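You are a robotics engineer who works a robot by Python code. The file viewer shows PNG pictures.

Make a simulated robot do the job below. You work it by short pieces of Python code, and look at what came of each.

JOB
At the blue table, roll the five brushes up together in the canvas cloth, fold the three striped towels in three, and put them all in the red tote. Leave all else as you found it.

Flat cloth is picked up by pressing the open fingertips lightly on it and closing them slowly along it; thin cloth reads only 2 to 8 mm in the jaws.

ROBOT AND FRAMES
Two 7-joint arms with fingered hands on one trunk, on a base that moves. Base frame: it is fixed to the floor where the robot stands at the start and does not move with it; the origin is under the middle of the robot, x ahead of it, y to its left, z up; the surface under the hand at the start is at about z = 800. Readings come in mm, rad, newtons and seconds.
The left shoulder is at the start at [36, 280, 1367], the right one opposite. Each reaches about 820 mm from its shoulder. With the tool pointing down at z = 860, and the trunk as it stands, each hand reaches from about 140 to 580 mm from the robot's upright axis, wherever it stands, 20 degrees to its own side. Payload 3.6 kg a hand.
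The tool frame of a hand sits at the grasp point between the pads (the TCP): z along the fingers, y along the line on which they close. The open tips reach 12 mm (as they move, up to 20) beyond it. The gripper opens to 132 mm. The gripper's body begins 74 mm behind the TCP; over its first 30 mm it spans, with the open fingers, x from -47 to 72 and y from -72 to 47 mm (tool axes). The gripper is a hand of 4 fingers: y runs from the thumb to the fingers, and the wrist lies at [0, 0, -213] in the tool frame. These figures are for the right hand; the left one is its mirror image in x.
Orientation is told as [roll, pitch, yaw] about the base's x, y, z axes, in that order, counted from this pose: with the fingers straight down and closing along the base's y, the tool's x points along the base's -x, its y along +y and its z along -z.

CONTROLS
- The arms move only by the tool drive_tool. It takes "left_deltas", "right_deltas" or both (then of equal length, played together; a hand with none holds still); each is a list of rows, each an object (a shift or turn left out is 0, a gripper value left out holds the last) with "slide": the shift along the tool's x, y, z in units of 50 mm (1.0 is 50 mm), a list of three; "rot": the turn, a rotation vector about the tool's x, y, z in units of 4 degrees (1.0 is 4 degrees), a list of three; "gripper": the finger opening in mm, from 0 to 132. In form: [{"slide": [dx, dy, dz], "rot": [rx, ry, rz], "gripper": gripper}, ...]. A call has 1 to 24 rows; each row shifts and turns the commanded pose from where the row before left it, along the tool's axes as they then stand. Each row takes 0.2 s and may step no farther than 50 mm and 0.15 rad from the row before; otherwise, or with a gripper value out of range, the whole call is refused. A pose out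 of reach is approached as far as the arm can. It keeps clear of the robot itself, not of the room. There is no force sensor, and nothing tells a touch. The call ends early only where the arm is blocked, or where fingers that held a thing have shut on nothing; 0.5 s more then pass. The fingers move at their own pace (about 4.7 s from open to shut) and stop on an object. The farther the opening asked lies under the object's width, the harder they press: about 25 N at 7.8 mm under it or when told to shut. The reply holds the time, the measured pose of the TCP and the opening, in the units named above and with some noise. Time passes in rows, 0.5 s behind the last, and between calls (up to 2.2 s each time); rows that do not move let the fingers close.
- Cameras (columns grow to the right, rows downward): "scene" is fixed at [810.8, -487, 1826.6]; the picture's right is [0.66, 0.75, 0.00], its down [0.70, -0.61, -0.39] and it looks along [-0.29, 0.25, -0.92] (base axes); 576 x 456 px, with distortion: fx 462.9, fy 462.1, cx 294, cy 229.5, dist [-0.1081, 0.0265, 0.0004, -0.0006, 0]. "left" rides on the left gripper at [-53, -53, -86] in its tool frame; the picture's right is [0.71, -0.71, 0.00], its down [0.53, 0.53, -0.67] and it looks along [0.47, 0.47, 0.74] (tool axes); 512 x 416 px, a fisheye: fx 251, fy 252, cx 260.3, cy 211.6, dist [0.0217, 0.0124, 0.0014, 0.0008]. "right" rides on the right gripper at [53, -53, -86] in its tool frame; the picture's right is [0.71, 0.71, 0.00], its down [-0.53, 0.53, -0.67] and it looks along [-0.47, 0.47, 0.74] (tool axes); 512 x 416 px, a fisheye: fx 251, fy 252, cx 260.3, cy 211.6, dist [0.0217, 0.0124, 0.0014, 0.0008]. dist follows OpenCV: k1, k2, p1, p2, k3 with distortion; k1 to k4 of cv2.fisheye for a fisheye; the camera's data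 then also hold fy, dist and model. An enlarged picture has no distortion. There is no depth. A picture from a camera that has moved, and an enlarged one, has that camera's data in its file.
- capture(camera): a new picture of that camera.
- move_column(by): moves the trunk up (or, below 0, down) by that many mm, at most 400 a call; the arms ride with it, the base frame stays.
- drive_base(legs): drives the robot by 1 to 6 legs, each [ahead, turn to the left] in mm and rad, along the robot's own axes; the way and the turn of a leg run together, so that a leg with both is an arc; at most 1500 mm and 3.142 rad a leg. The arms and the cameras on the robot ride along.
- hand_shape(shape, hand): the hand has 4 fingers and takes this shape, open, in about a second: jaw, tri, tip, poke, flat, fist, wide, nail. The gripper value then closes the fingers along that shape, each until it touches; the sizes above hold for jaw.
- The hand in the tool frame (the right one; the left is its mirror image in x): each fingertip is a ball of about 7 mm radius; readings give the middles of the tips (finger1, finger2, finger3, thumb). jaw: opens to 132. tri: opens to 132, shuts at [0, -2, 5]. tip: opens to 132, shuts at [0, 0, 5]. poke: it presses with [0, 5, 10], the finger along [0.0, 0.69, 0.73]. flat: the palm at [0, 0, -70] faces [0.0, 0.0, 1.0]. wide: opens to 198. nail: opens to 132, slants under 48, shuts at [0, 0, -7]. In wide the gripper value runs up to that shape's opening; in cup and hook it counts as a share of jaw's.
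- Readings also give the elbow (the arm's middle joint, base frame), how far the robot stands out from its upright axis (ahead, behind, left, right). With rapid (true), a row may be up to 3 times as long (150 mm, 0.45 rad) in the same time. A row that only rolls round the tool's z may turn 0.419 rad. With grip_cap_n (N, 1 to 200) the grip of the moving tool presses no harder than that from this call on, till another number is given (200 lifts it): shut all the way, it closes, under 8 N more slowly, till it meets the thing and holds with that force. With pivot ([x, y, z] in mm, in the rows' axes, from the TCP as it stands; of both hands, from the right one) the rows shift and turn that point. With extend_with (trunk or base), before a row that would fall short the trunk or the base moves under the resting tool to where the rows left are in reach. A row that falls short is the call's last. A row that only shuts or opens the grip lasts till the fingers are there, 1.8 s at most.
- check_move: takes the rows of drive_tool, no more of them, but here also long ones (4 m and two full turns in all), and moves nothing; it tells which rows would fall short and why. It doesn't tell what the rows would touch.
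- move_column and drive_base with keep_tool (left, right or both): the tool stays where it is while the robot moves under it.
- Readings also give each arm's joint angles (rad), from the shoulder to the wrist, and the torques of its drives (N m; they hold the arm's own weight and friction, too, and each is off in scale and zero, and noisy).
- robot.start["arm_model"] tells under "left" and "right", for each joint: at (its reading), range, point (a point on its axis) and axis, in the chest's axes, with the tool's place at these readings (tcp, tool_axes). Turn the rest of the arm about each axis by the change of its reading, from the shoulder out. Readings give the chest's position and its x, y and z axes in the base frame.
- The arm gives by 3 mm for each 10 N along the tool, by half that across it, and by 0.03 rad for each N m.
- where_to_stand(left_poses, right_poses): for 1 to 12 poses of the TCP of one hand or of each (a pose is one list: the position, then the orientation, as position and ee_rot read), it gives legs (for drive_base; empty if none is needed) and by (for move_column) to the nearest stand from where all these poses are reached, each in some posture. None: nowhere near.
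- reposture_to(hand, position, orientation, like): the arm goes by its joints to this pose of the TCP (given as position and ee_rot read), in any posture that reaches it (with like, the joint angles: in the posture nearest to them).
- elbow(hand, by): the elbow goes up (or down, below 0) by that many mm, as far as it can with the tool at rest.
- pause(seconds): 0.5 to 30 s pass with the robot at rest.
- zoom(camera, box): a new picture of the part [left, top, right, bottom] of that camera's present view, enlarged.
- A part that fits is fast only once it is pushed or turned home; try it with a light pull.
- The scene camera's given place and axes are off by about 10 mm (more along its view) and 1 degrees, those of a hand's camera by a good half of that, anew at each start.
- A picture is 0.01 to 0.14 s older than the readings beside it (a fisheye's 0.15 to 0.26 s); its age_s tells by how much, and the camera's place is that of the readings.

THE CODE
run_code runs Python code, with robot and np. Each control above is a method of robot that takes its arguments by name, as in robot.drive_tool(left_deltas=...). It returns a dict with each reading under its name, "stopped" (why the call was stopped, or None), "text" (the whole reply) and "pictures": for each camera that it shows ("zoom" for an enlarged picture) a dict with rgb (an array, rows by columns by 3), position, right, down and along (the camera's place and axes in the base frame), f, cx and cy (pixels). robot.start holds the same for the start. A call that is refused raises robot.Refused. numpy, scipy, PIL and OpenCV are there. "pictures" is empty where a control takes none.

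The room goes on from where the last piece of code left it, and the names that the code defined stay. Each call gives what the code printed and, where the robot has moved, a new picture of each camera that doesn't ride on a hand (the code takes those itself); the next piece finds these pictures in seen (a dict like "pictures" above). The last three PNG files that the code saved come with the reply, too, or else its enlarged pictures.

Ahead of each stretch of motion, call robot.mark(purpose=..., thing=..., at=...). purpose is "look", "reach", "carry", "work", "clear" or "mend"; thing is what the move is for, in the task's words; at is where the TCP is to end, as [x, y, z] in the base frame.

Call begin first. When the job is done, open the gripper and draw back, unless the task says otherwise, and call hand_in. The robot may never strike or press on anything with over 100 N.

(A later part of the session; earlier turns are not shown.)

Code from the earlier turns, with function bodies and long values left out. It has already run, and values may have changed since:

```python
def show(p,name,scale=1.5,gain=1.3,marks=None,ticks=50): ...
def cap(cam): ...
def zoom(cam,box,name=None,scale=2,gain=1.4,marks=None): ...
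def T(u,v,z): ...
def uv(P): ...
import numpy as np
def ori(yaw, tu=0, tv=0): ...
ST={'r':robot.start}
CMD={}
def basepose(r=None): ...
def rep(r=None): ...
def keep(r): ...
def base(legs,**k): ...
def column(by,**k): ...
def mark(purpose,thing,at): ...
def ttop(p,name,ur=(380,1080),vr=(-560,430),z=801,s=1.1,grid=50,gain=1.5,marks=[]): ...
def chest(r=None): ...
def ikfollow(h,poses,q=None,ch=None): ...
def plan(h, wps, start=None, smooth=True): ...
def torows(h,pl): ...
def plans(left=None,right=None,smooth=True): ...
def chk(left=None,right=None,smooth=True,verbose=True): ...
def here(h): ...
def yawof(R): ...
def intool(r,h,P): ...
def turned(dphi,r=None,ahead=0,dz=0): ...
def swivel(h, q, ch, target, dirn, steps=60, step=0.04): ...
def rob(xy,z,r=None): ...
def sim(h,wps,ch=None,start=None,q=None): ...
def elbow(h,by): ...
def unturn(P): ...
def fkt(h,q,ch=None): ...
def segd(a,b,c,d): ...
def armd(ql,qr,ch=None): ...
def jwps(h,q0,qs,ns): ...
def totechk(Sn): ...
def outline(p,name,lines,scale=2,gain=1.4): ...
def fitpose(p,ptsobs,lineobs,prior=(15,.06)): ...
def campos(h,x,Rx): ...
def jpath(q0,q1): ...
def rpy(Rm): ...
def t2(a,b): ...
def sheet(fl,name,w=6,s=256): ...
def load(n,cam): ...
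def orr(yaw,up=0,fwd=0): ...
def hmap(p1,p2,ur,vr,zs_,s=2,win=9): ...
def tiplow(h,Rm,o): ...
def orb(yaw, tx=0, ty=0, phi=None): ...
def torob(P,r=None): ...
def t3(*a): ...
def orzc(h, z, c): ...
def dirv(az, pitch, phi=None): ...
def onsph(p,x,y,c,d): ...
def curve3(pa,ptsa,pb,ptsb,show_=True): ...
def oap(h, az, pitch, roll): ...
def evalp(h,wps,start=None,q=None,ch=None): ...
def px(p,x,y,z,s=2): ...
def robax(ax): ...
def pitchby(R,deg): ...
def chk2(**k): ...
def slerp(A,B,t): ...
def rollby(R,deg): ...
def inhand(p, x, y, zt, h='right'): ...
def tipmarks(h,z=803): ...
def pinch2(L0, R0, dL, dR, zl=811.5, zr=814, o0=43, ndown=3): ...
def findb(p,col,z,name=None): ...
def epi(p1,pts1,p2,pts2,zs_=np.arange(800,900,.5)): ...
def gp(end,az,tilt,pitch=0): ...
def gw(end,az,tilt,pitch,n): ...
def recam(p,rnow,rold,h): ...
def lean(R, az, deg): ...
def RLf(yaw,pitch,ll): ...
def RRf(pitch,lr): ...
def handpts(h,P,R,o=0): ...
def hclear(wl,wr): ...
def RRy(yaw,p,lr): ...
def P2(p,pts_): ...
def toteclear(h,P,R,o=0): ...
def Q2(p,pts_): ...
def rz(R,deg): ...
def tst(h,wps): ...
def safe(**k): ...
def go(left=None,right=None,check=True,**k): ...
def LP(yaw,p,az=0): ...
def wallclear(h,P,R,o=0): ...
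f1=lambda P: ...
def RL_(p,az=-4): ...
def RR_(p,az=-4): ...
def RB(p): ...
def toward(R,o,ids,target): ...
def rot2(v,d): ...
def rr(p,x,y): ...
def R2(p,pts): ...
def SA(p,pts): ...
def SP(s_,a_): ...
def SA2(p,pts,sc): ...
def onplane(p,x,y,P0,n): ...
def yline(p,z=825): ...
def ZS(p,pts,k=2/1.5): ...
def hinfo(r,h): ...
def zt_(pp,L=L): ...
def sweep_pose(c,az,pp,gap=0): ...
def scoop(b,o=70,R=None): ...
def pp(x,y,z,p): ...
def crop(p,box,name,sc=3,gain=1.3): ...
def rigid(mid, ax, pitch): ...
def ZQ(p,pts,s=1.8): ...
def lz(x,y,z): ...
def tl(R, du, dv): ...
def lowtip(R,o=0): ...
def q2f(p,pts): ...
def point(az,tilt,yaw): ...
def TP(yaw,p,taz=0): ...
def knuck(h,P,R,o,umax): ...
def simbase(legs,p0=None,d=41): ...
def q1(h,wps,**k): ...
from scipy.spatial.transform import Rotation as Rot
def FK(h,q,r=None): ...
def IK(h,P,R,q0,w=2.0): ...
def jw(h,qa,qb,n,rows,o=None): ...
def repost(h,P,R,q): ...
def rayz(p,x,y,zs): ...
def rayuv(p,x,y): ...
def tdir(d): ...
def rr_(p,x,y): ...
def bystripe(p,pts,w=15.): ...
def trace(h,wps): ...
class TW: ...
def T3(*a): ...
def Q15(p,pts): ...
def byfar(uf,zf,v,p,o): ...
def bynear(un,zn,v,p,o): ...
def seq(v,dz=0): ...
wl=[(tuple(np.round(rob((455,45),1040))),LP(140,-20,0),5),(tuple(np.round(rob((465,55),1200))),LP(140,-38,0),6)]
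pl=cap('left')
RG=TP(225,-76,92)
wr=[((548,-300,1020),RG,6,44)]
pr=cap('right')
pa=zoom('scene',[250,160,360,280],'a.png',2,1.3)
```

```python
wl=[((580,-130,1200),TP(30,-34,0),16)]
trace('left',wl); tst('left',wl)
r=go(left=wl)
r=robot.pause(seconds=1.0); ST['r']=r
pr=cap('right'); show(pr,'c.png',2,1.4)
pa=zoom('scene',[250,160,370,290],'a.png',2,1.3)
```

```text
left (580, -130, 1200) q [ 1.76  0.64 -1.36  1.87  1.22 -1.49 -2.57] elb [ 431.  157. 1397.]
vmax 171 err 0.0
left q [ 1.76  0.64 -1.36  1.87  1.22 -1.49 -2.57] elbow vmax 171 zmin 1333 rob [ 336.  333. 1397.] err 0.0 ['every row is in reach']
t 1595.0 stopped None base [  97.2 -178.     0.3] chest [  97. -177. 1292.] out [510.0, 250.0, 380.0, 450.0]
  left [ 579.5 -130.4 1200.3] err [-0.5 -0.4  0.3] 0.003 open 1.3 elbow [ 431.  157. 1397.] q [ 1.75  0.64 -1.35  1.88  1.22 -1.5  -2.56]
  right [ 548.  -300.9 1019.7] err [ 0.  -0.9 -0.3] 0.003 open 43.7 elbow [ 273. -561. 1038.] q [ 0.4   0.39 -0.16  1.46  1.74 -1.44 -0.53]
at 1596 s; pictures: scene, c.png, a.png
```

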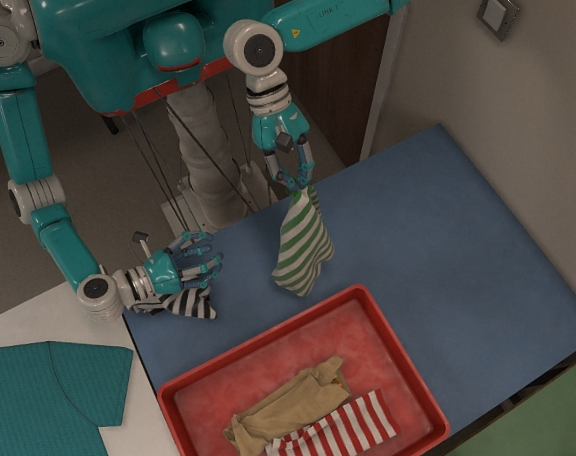

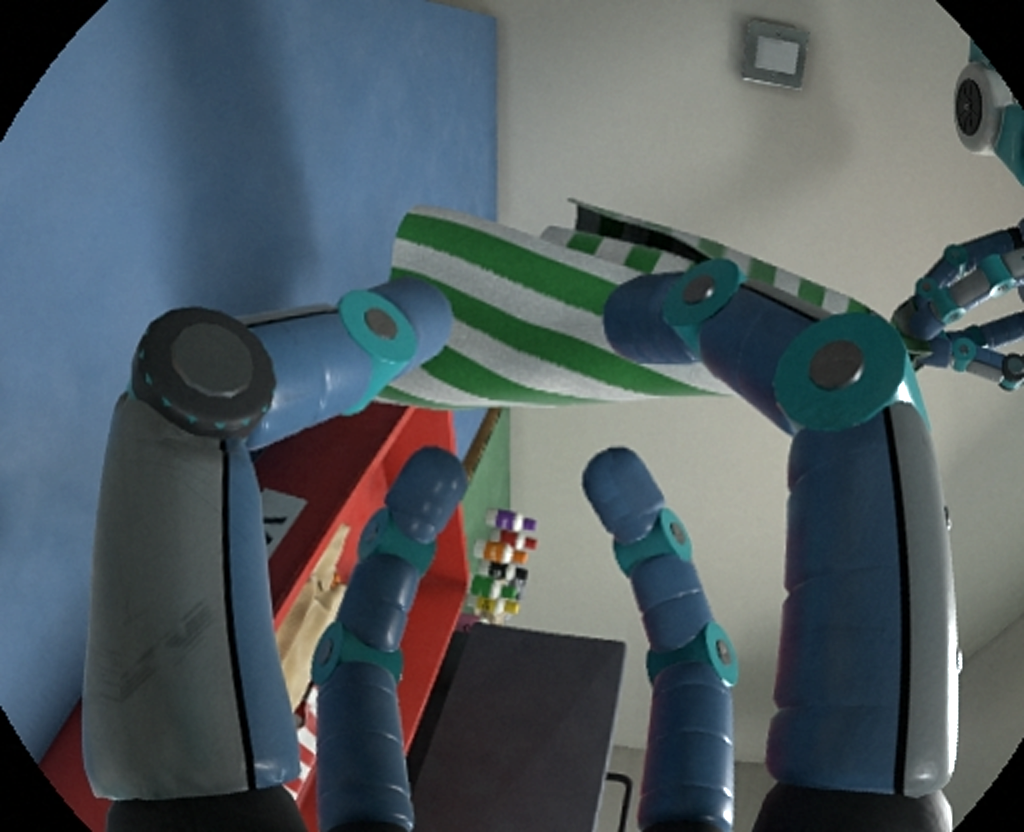

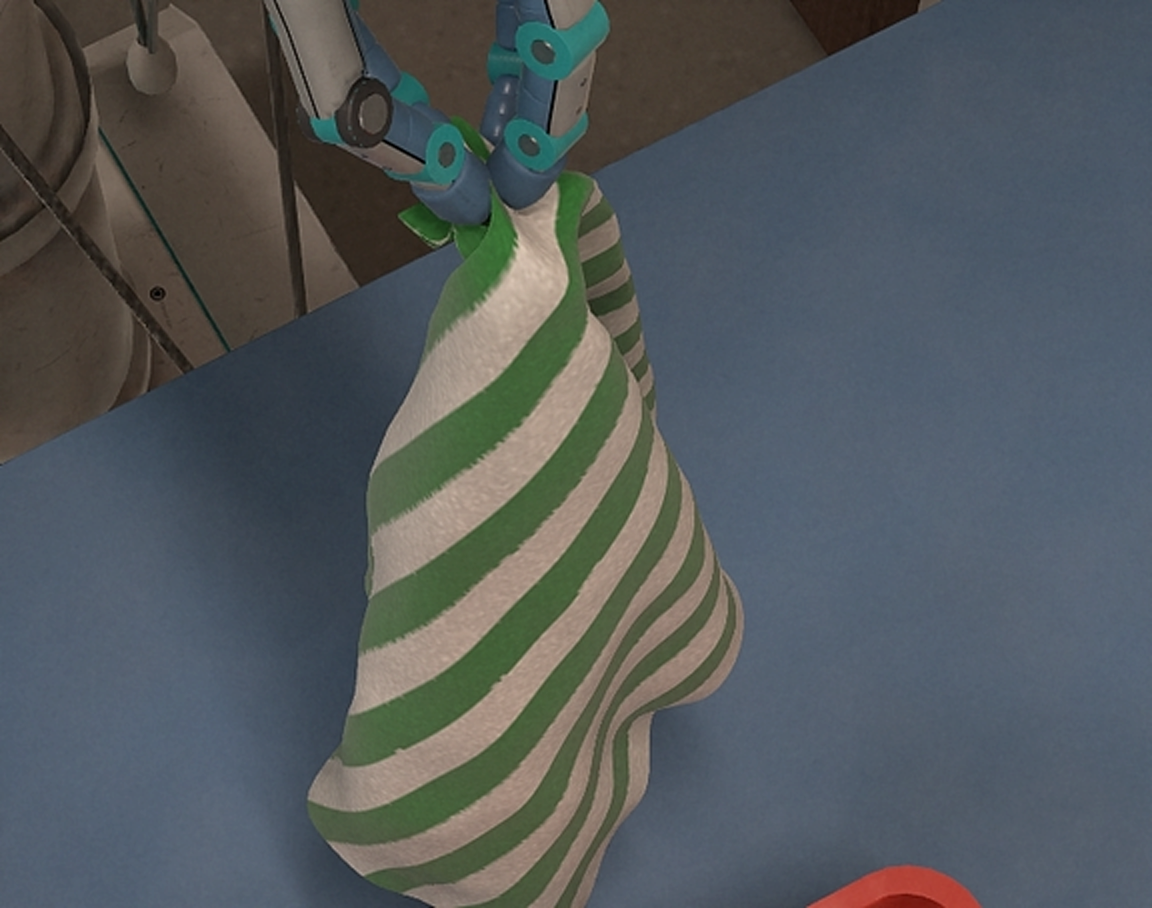

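```python
zr=zoom('right',[255,70,385,160],'b.png',2,1.5); zr0=zr
```

```text
at 1596 s; pictures: b.png
```

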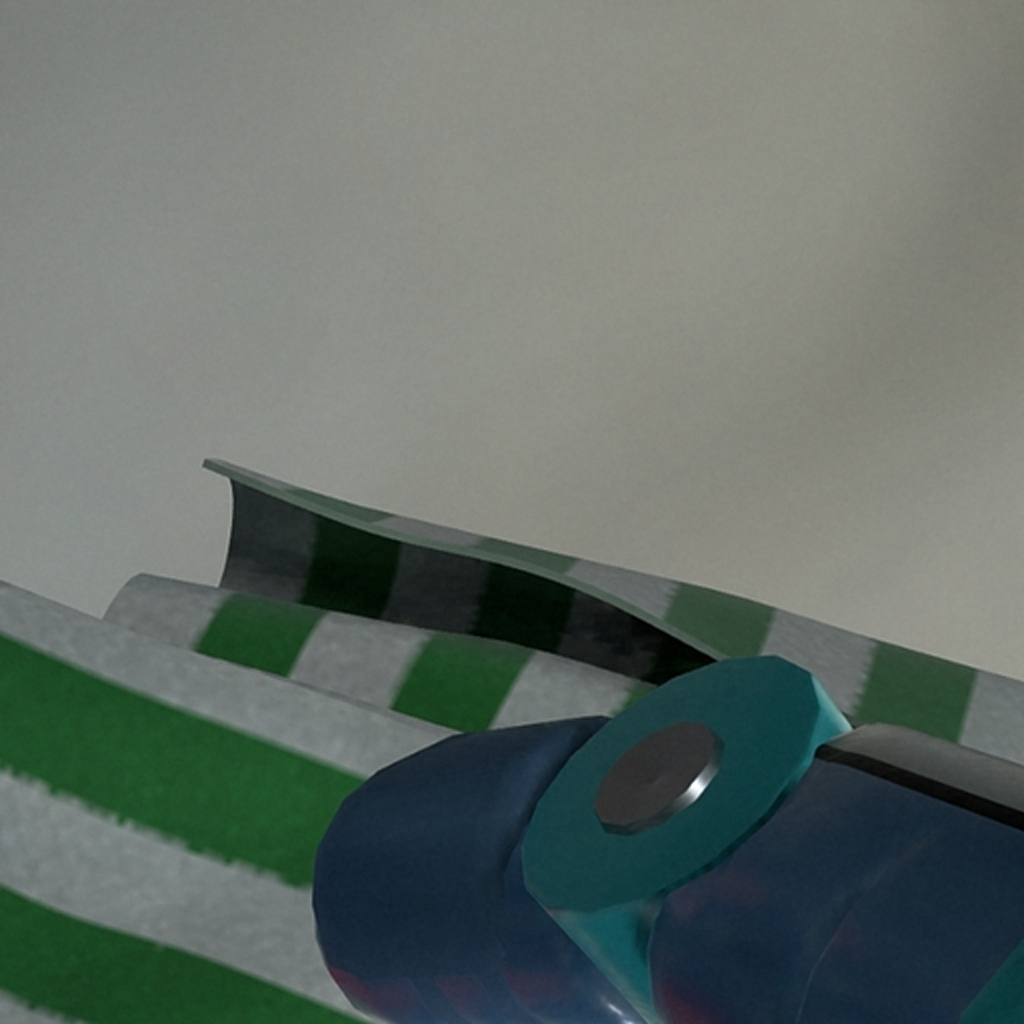

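```python
o_,dd=bystripe(zr,[(205,463),(295,497),(383,528),(475,550),(567,577)],14.6)
for dist in (280,295,310): print(dist,[np.round(o_+dd[i]*dist).tolist() for i in (0,2,4)])
o2,d2=bystripe(zr,[(135,575),(228,595),(328,612),(432,633),(532,650)],14.6)
for dist in (280,295): print(dist,[np.round(o2+d2[i]*dist).tolist() for i in (0,2,4)])
```

```text
dist [276. 284. 283. 282.]
280 [[557.0, -103.0, 997.0], [564.0, -103.0, 1025.0], [569.0, -104.0, 1054.0]]
295 [[561.0, -89.0, 995.0], [569.0, -88.0, 1025.0], [573.0, -90.0, 1055.0]]
310 [[565.0, -74.0, 993.0], [573.0, -74.0, 1024.0], [577.0, -76.0, 1056.0]]
dist [271. 256. 247. 263.]
280 [[573.0, -109.0, 988.0], [577.0, -107.0, 1019.0], [579.0, -107.0, 1051.0]]
295 [[578.0, -95.0, 985.0], [581.0, -93.0, 1018.0], [584.0, -93.0, 1051.0]]
at 1596 s; pictures: none, as the robot has not moved
```

```python
RG=TP(225,-82,50)
wr=[((500,-215,1018),TP(225,-80,66),5,36),((518,-138,1016),RG,4,34)]
trace('right',wr); tst('right',wr)
print(hclear([(tuple(uv(CMD['left'][0])),CMD['left'][1])],[(wr[1][0],RG)]))
r=go(right=wr)
pr=cap('right'); show(pr,'c.png',2,1.4)
pa=zoom('scene',[250,160,370,290],'a.png',2,1.3)
```

```text
right (500, -215, 1018) q [ 0.02  0.17 -0.29  1.96  1.22 -0.93 -0.19] elb [ 151. -502.  985.]
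right (518, -138, 1016) q [-0.08 -0.15 -0.43  1.9   0.72 -0.68 -0.07] elb [ 118. -401.  986.]
vmax -401 err 0.0
right q [-0.08 -0.15 -0.43  1.9   0.72 -0.68 -0.07] elbow vmax -401 zmin 981 rob [  20. -223.  986.] err 0.0 ['every row is in reach']
[120]
t 1598.6 stopped None base [  97.2 -178.     0.1] chest [  97. -177. 1292.] out [510.0, 260.0, 380.0, 340.0]
  left [ 579.2 -130.4 1200.6] err [-0.8 -0.4  0.6] 0.004 open 1.3 elbow [ 431.  157. 1397.] q [ 1.75  0.64 -1.35  1.88  1.22 -1.5  -2.56]
  right [ 518.  -139.3 1016.4] err [ 0.  -1.3  0.4] 0.004 open 33.5 elbow [ 118. -400.  986.] q [-0.09 -0.16 -0.42  1.91  0.72 -0.7  -0.07]
at 1599 s; pictures: scene, c.png, a.png
```

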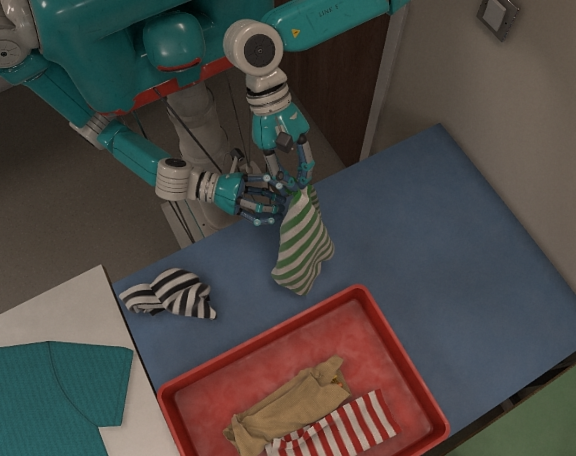

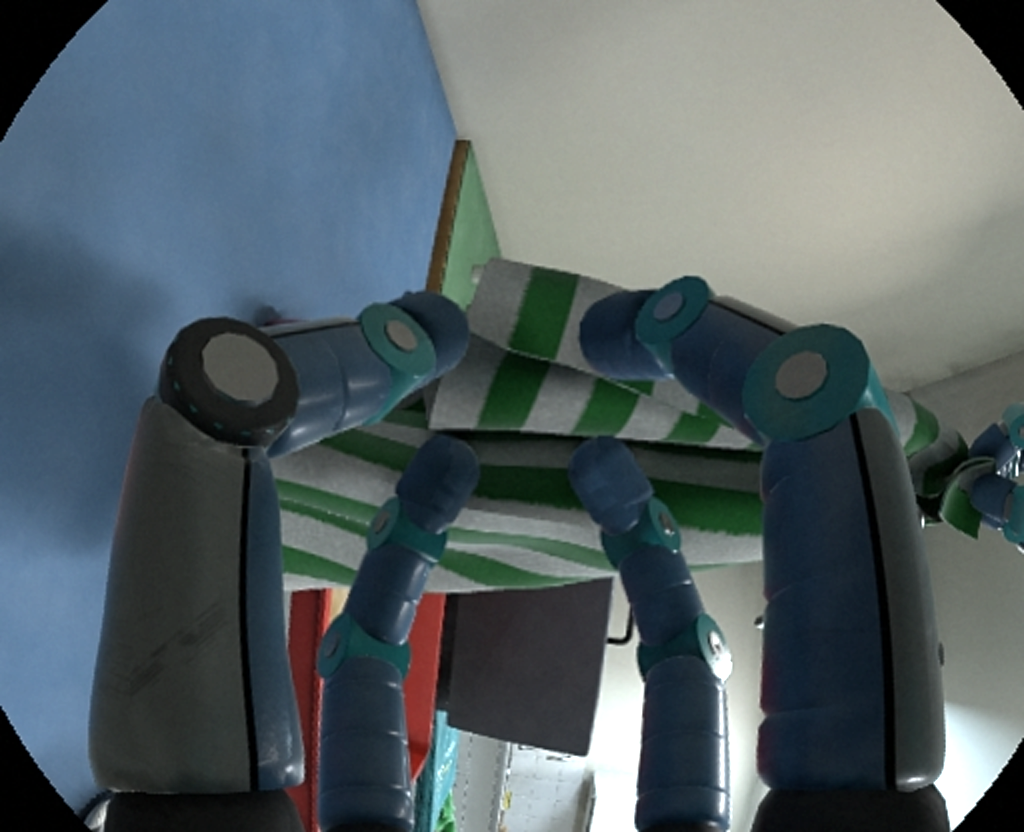

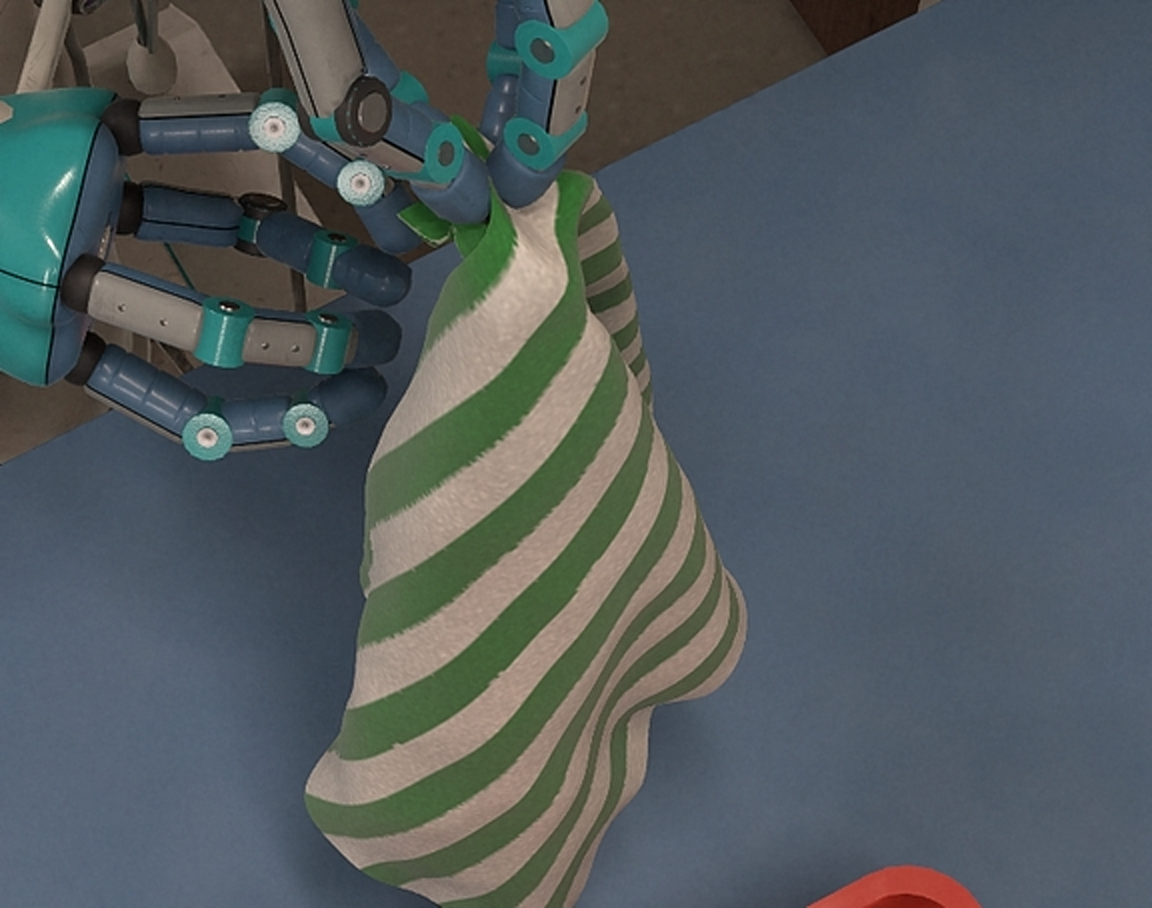

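```python
zr=zoom('right',[195,115,375,245],'b.png',2,1.7)
t3((zr0,205,463),(pr,467,335)); t3((zr0,383,528),(pr,556,362)); t3((zr0,567,577),(pr,652,395))
```

```text
uv [ 555. -110.  996.] rob [458.  67. 996.] [1.8, 1.8]
uv [ 561. -114. 1022.] rob [ 464.   63. 1022.] [3.1, 3.1]
uv [ 564. -120. 1050.] rob [ 467.   57. 1050.] [2.5, 2.5]
at 1599 s; pictures: b.png
```

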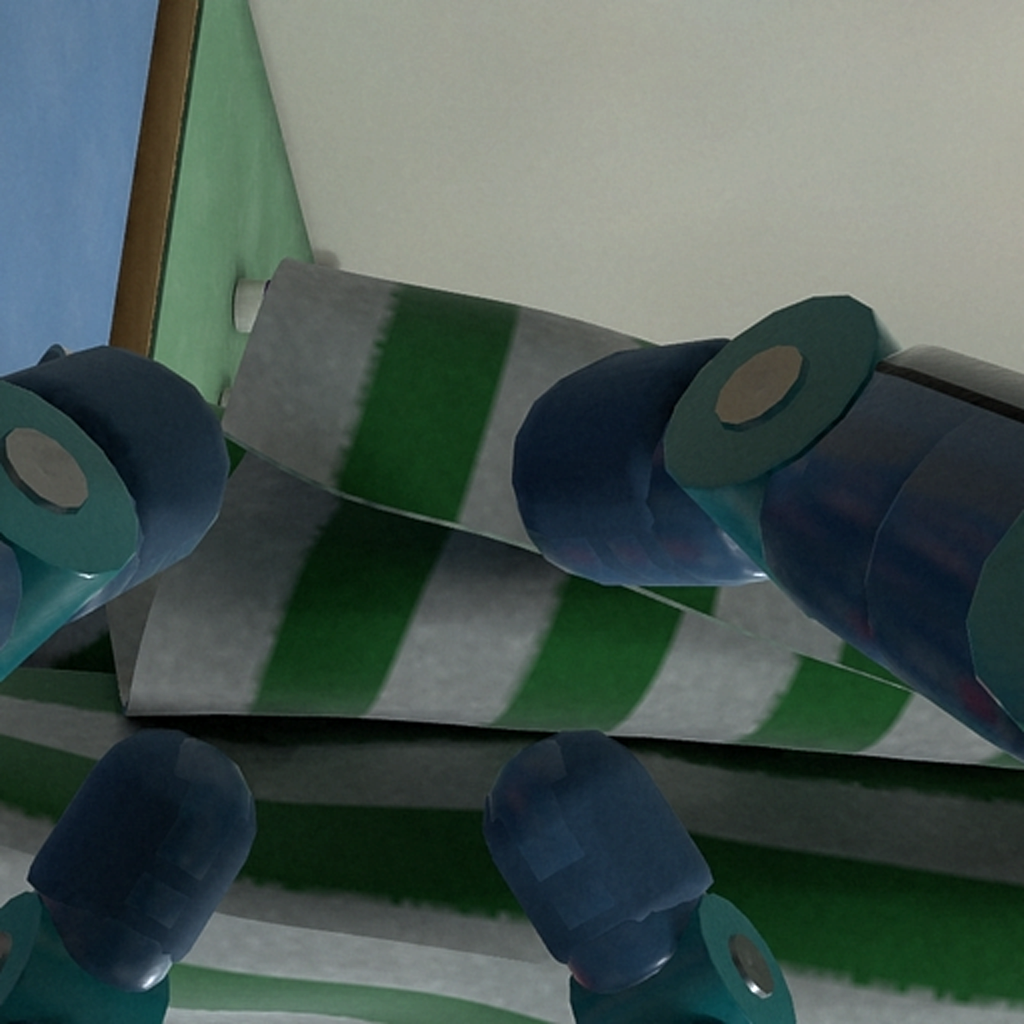

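```python
RG=TP(225,-84,52)
wr=[((542,-128,1013),RG,3,34),((549.5,-97,1013),RG,5,34)]
tst('right',wr)
r=go(right=wr)
pr=cap('right'); show(pr,'c.png',2,1.6)
```

```text
right q [ 0.06 -0.19 -0.43  1.69  0.8  -0.59 -0.14] elbow vmax -387 zmin 985 rob [  63. -209.  992.] err 0.0 ['every row is in reach']
t 1601.5 stopped None base [  97.2 -178.     0.1] chest [  97. -177. 1292.] out [510.0, 260.0, 380.0, 340.0]
  left [ 579.3 -130.2 1200.6] err [-0.7 -0.2  0.6] 0.004 open 1.3 elbow [ 431.  157. 1397.] q [ 1.75  0.64 -1.35  1.88  1.22 -1.5  -2.56]
  right [ 549.1  -98.  1013.1] err [-0.4 -1.   0.1] 0.005 open 33.5 elbow [ 165. -398.  990.] q [ 0.08 -0.16 -0.46  1.71  0.78 -0.57 -0.06]
at 1602 s; pictures: scene, c.png
```

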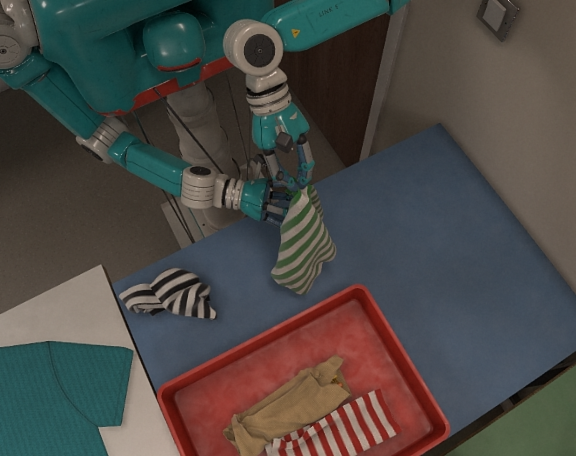

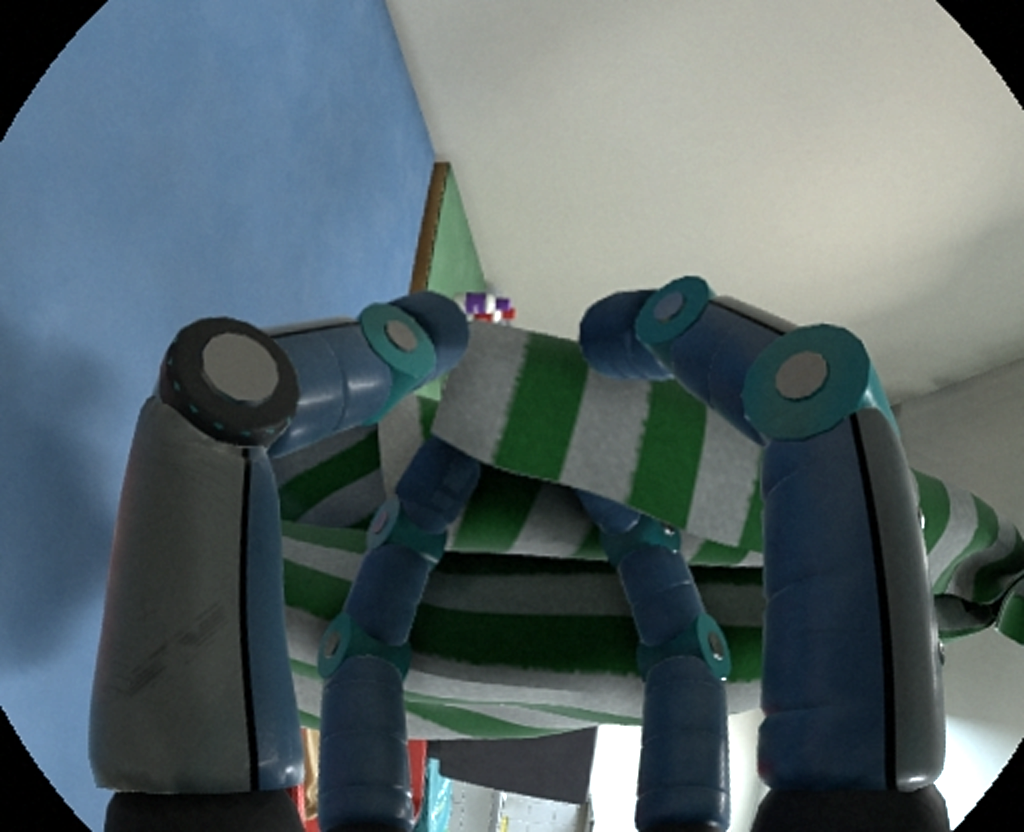

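```python
mark('work','green striped towel',(545,-190,1060))
r=go(right=[(None,None,1,0)],grip_cap_n=14)
print(r['right_fingertips'])
r=go(right=[((522,-140,1025),TP(225,-80,62),4),((530,-215,1070),TP(225,-72,75),4)])
print(r['right_fingertips'])
pr=cap('right'); show(pr,'c.png',2,1.5)
pa=zoom('scene',[220,160,370,310],'a.png',2,1.3)
```

```text
t 1604.0 stopped None base [  97.2 -178.     0.1] chest [  97. -177. 1292.] out [510.0, 260.0, 380.0, 340.0]
  left [ 579.3 -130.1 1200.5] err [-0.7 -0.1  0.5] 0.004 open 1.3 elbow [ 431.  157. 1397.] q [ 1.75  0.65 -1.35  1.88  1.22 -1.5  -2.56]
  right [ 549.   -98.  1013.2] err [-0.5 -1.   0.2] 0.005 open 0.0 elbow [ 165. -397.  990.] q [ 0.08 -0.16 -0.46  1.71  0.78 -0.57 -0.06]
[[6.8, 0.5, 8.1], [-0.6, 8.5, 7.1], [-7.5, -0.3, 7.8], [0.3, -2.9, 5.1]]
t 1606.3 stopped None base [  97.1 -178.     0.1] chest [  97. -177. 1293.] out [510.0, 260.0, 380.0, 420.0]
  left [ 579.3 -130.  1200.4] err [-0.7 -0.   0.4] 0.004 open 1.3 elbow [ 431.  157. 1397.] q [ 1.75  0.64 -1.35  1.88  1.22 -1.5  -2.56]
  right [ 529.8 -215.9 1070.3] err [-0.2 -0.9  0.3] 0.004 open 0.0 elbow [ 242. -528. 1013.] q [ 0.3   0.27 -0.27  1.94  1.25 -1.14  0.04]
[[6.8, 0.5, 8.1], [-0.4, 9.6, 6.5], [-7.9, -0.6, 6.8], [0.3, -2.9, 5.1]]
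at 1607 s; pictures: scene, c.png, a.png
```

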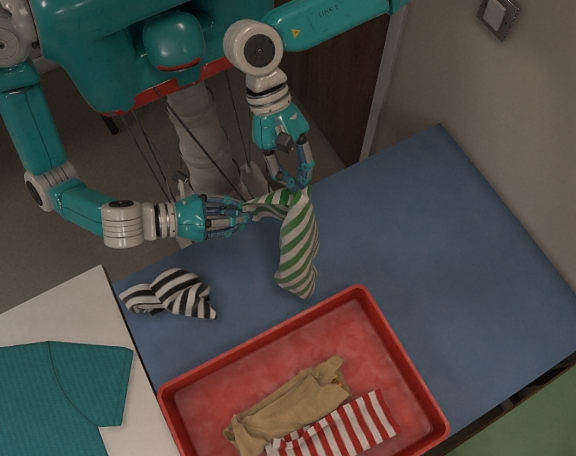

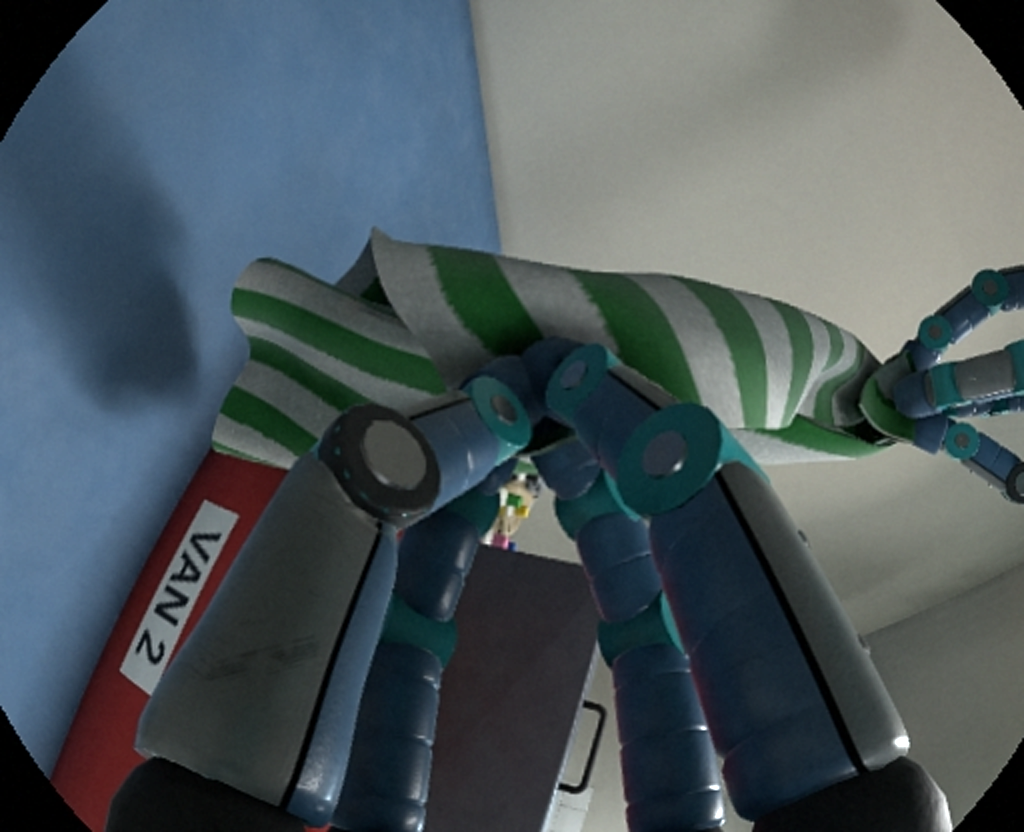

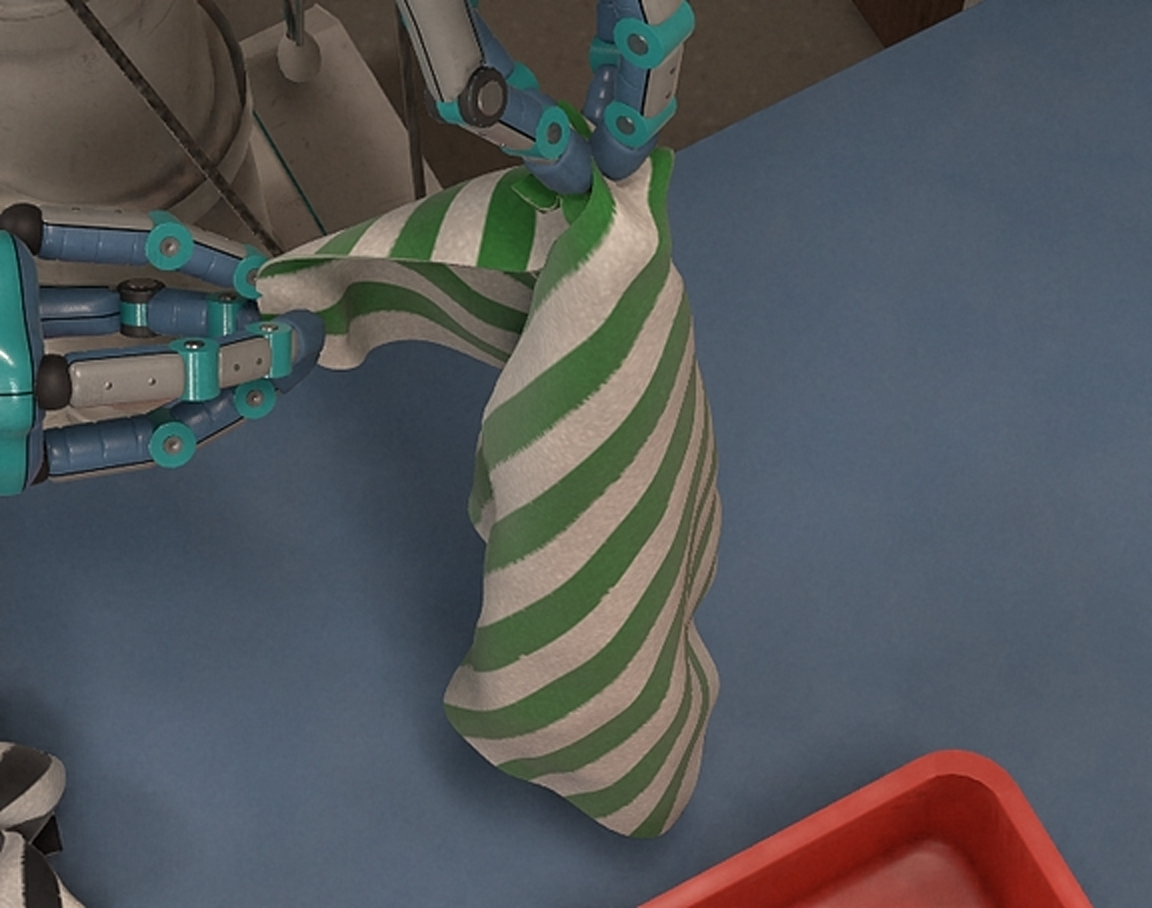

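```python
import inspect
print(CMD)
ps=cap('scene'); pl=cap('left'); pr=cap('right')
show(ps,'s.png',2); show(pl,'l.png',2); show(pr,'r.png',2)
```

```text
{'left': [array([ 538.554, -251.514, 1200.   ]), array([[-0.808, -0.221,  0.546],
       [-0.336,  0.934, -0.119],
       [-0.484, -0.28 , -0.829]])], 'right': [array([ 471.468, -323.794, 1070.   ]), array([[-0.527,  0.728,  0.438],
       [ 0.519, -0.131,  0.844],
       [ 0.672,  0.672, -0.309]])]}
at 1609 s; pictures: s.png, l.png, r.png
```

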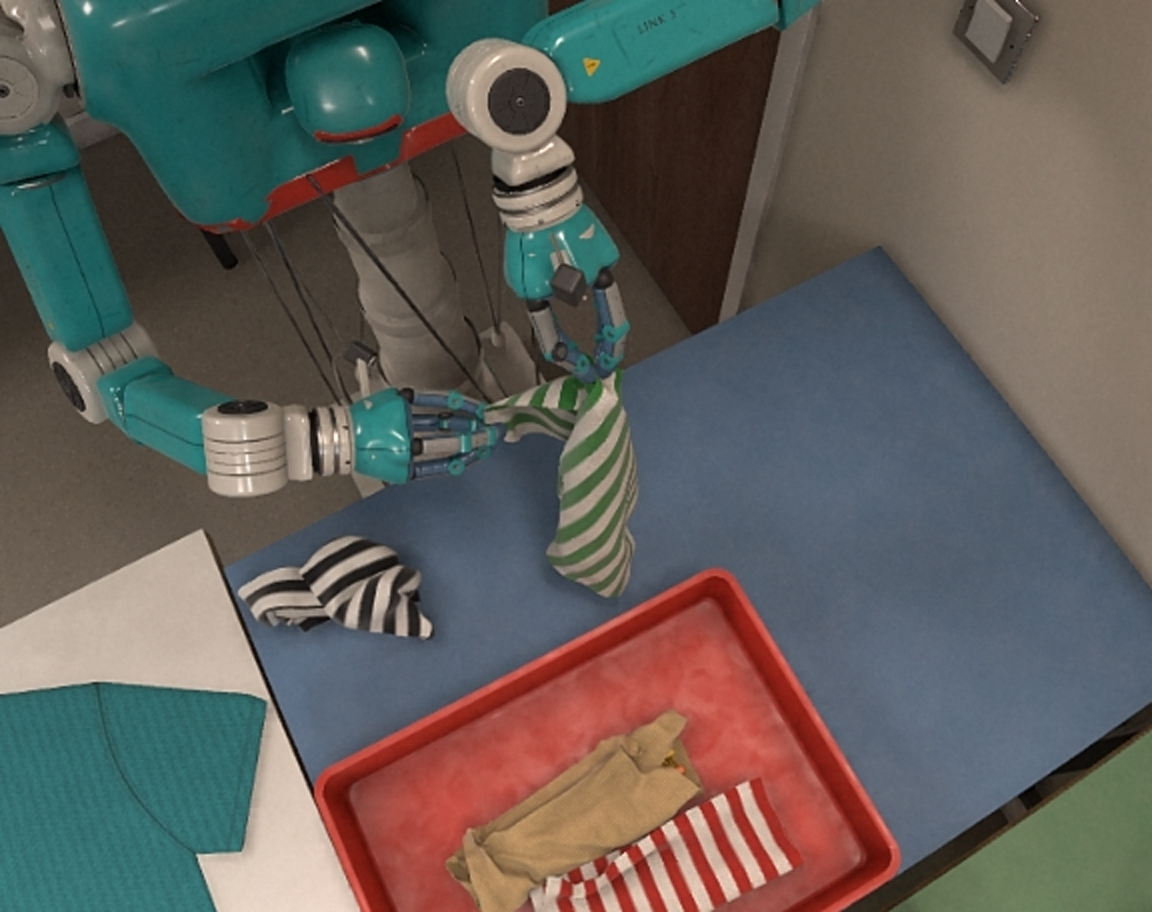

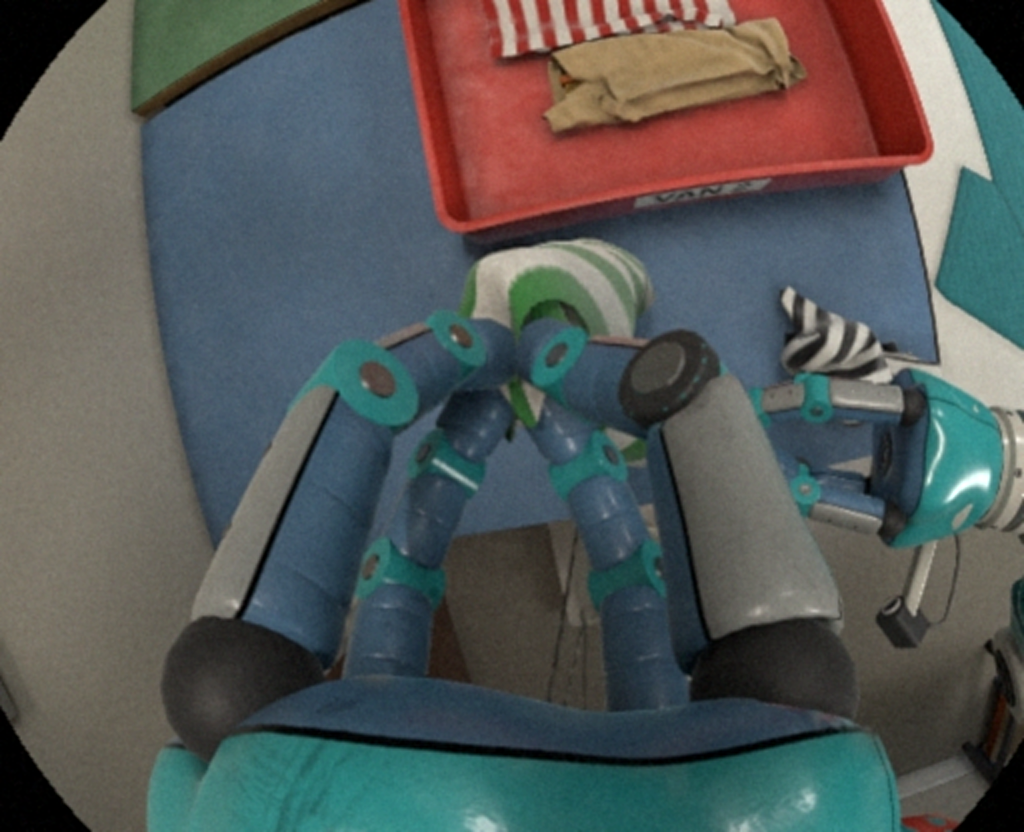

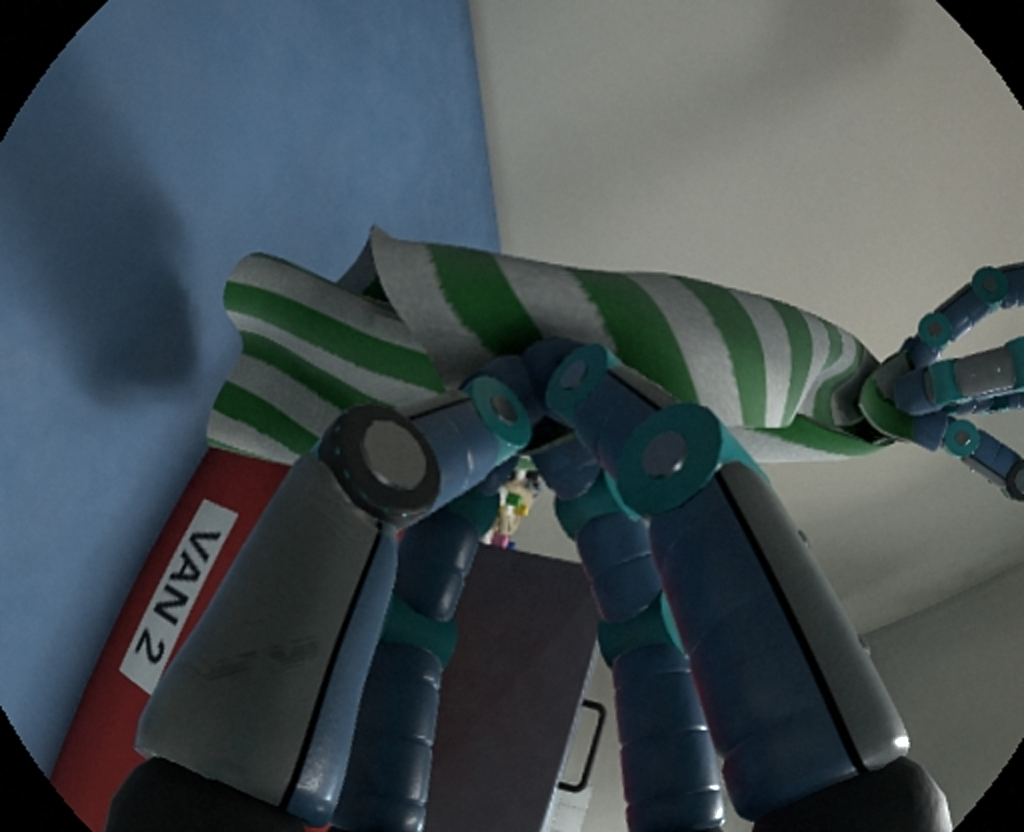

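```python
wl=[((585,-112,1190),TP(80,-35,0),8),((592,-95,1175),TP(135,-37,0),8),((600,-80,1160),TP(190,-40,0),8)]
Ra=CMD['right'][1]; Rb=TP(315,-42,0)
print(np.degrees(Rot.from_matrix(Ra.T@Rb).magnitude()))
wr=[((545,-232,1095),slerp(Ra,Rb,.33),8),((575,-245,1130),slerp(Ra,Rb,.67),8),((600,-250,1162),Rb,8)]
trace('left',wl);trace('right',wr)
print(hclear([(a[0],a[1]) for a in wl],[(a[0],a[1]) for a in wr]))
print([round(float(np.linalg.norm(np.array(a[0])-np.array(b[0])))) for a,b in zip(wl,wr)])
tst('left',wl);tst('right',wr)
for a in wr: print(np.round(uv(T(0,0,0)+a[1][:,2]*100)-uv(T(0,0,0))),np.round(uv(T(0,0,0)+a[1]@np.array([53,-53,0]))-uv(T(0,0,0))))
```

```text
78.1511184473185
left (585, -112, 1190) q [ 1.63  0.67 -1.26  1.91  1.12 -1.56 -1.74] elb [ 434.  176. 1363.]
left (592, -95, 1175) q [ 1.46  0.66 -1.14  1.95  0.97 -1.65 -0.85] elb [ 434.  191. 1315.]
left (600, -80, 1160) q [ 1.26  0.62 -0.99  1.99  0.76 -1.75 -0.01] elb [ 427.  199. 1254.]
vmax 199 err 0.0
right (545, -232, 1095) q [ 0.5   0.37 -0.38  2.09  0.88 -1.37  0.3 ] elb [ 300. -547. 1051.]
right (575, -245, 1130) q [ 0.8   0.41 -0.54  2.08  0.65 -1.69  0.4 ] elb [ 373. -534. 1115.]
right (600, -250, 1162) q [ 1.07  0.39 -0.76  1.96  0.47 -1.94  0.38] elb [ 420. -501. 1180.]
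vmax -501 err 0.0
[72, 66, 60]
[158, 158, 170]
left q [ 1.26  0.62 -0.99  1.99  0.76 -1.75 -0.01] elbow vmax 199 zmin 1254 rob [ 330.  376. 1254.] err 0.0 ['every row is in reach']
right q [ 1.07  0.39 -0.76  1.96  0.47 -1.94  0.38] elbow vmax -501 zmin 1017 rob [ 322. -323. 1180.] err 0.0 ['every row is in reach']
[ 38.  70. -60.] [-69.  21. -20.]
[ 54.  37. -76.] [-63.  14. -38.]
[ 67.   0. -74.] [-56.   0. -50.]
at 1609 s; pictures: scene
```

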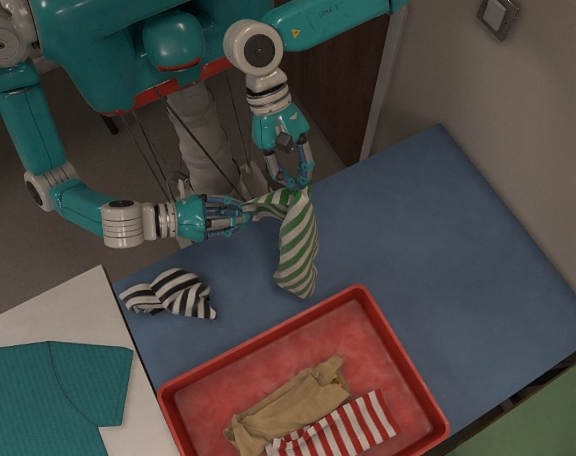

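```python
mark('work','green striped towel',(600,-80,1160))
go(left=wl,right=wr)
ps=cap('scene'); pl=cap('left'); pr=cap('right')
zoom('scene',(190,130,390,330),'s.png',2); show(pl,'l.png',2); show(pr,'r.png',2)
```

```text
t 1614.6 stopped None base [  97.2 -178.     0.3] chest [  97. -177. 1291.] out [530.0, 250.0, 440.0, 400.0]
  left [ 599.6  -79.8 1159.3] err [-0.4  0.2 -0.7] 0.004 open 1.3 elbow [ 427.  198. 1257.] q [ 1.27  0.62 -0.99  1.99  0.78 -1.75  0.  ]
  right [ 599.5 -249.9 1161.6] err [-0.5  0.1 -0.4] 0.004 open 0.0 elbow [ 423. -504. 1187.] q [ 1.09  0.41 -0.78  1.97  0.51 -1.93  0.41]
at 1615 s; pictures: scene, s.png, l.png, r.png
```

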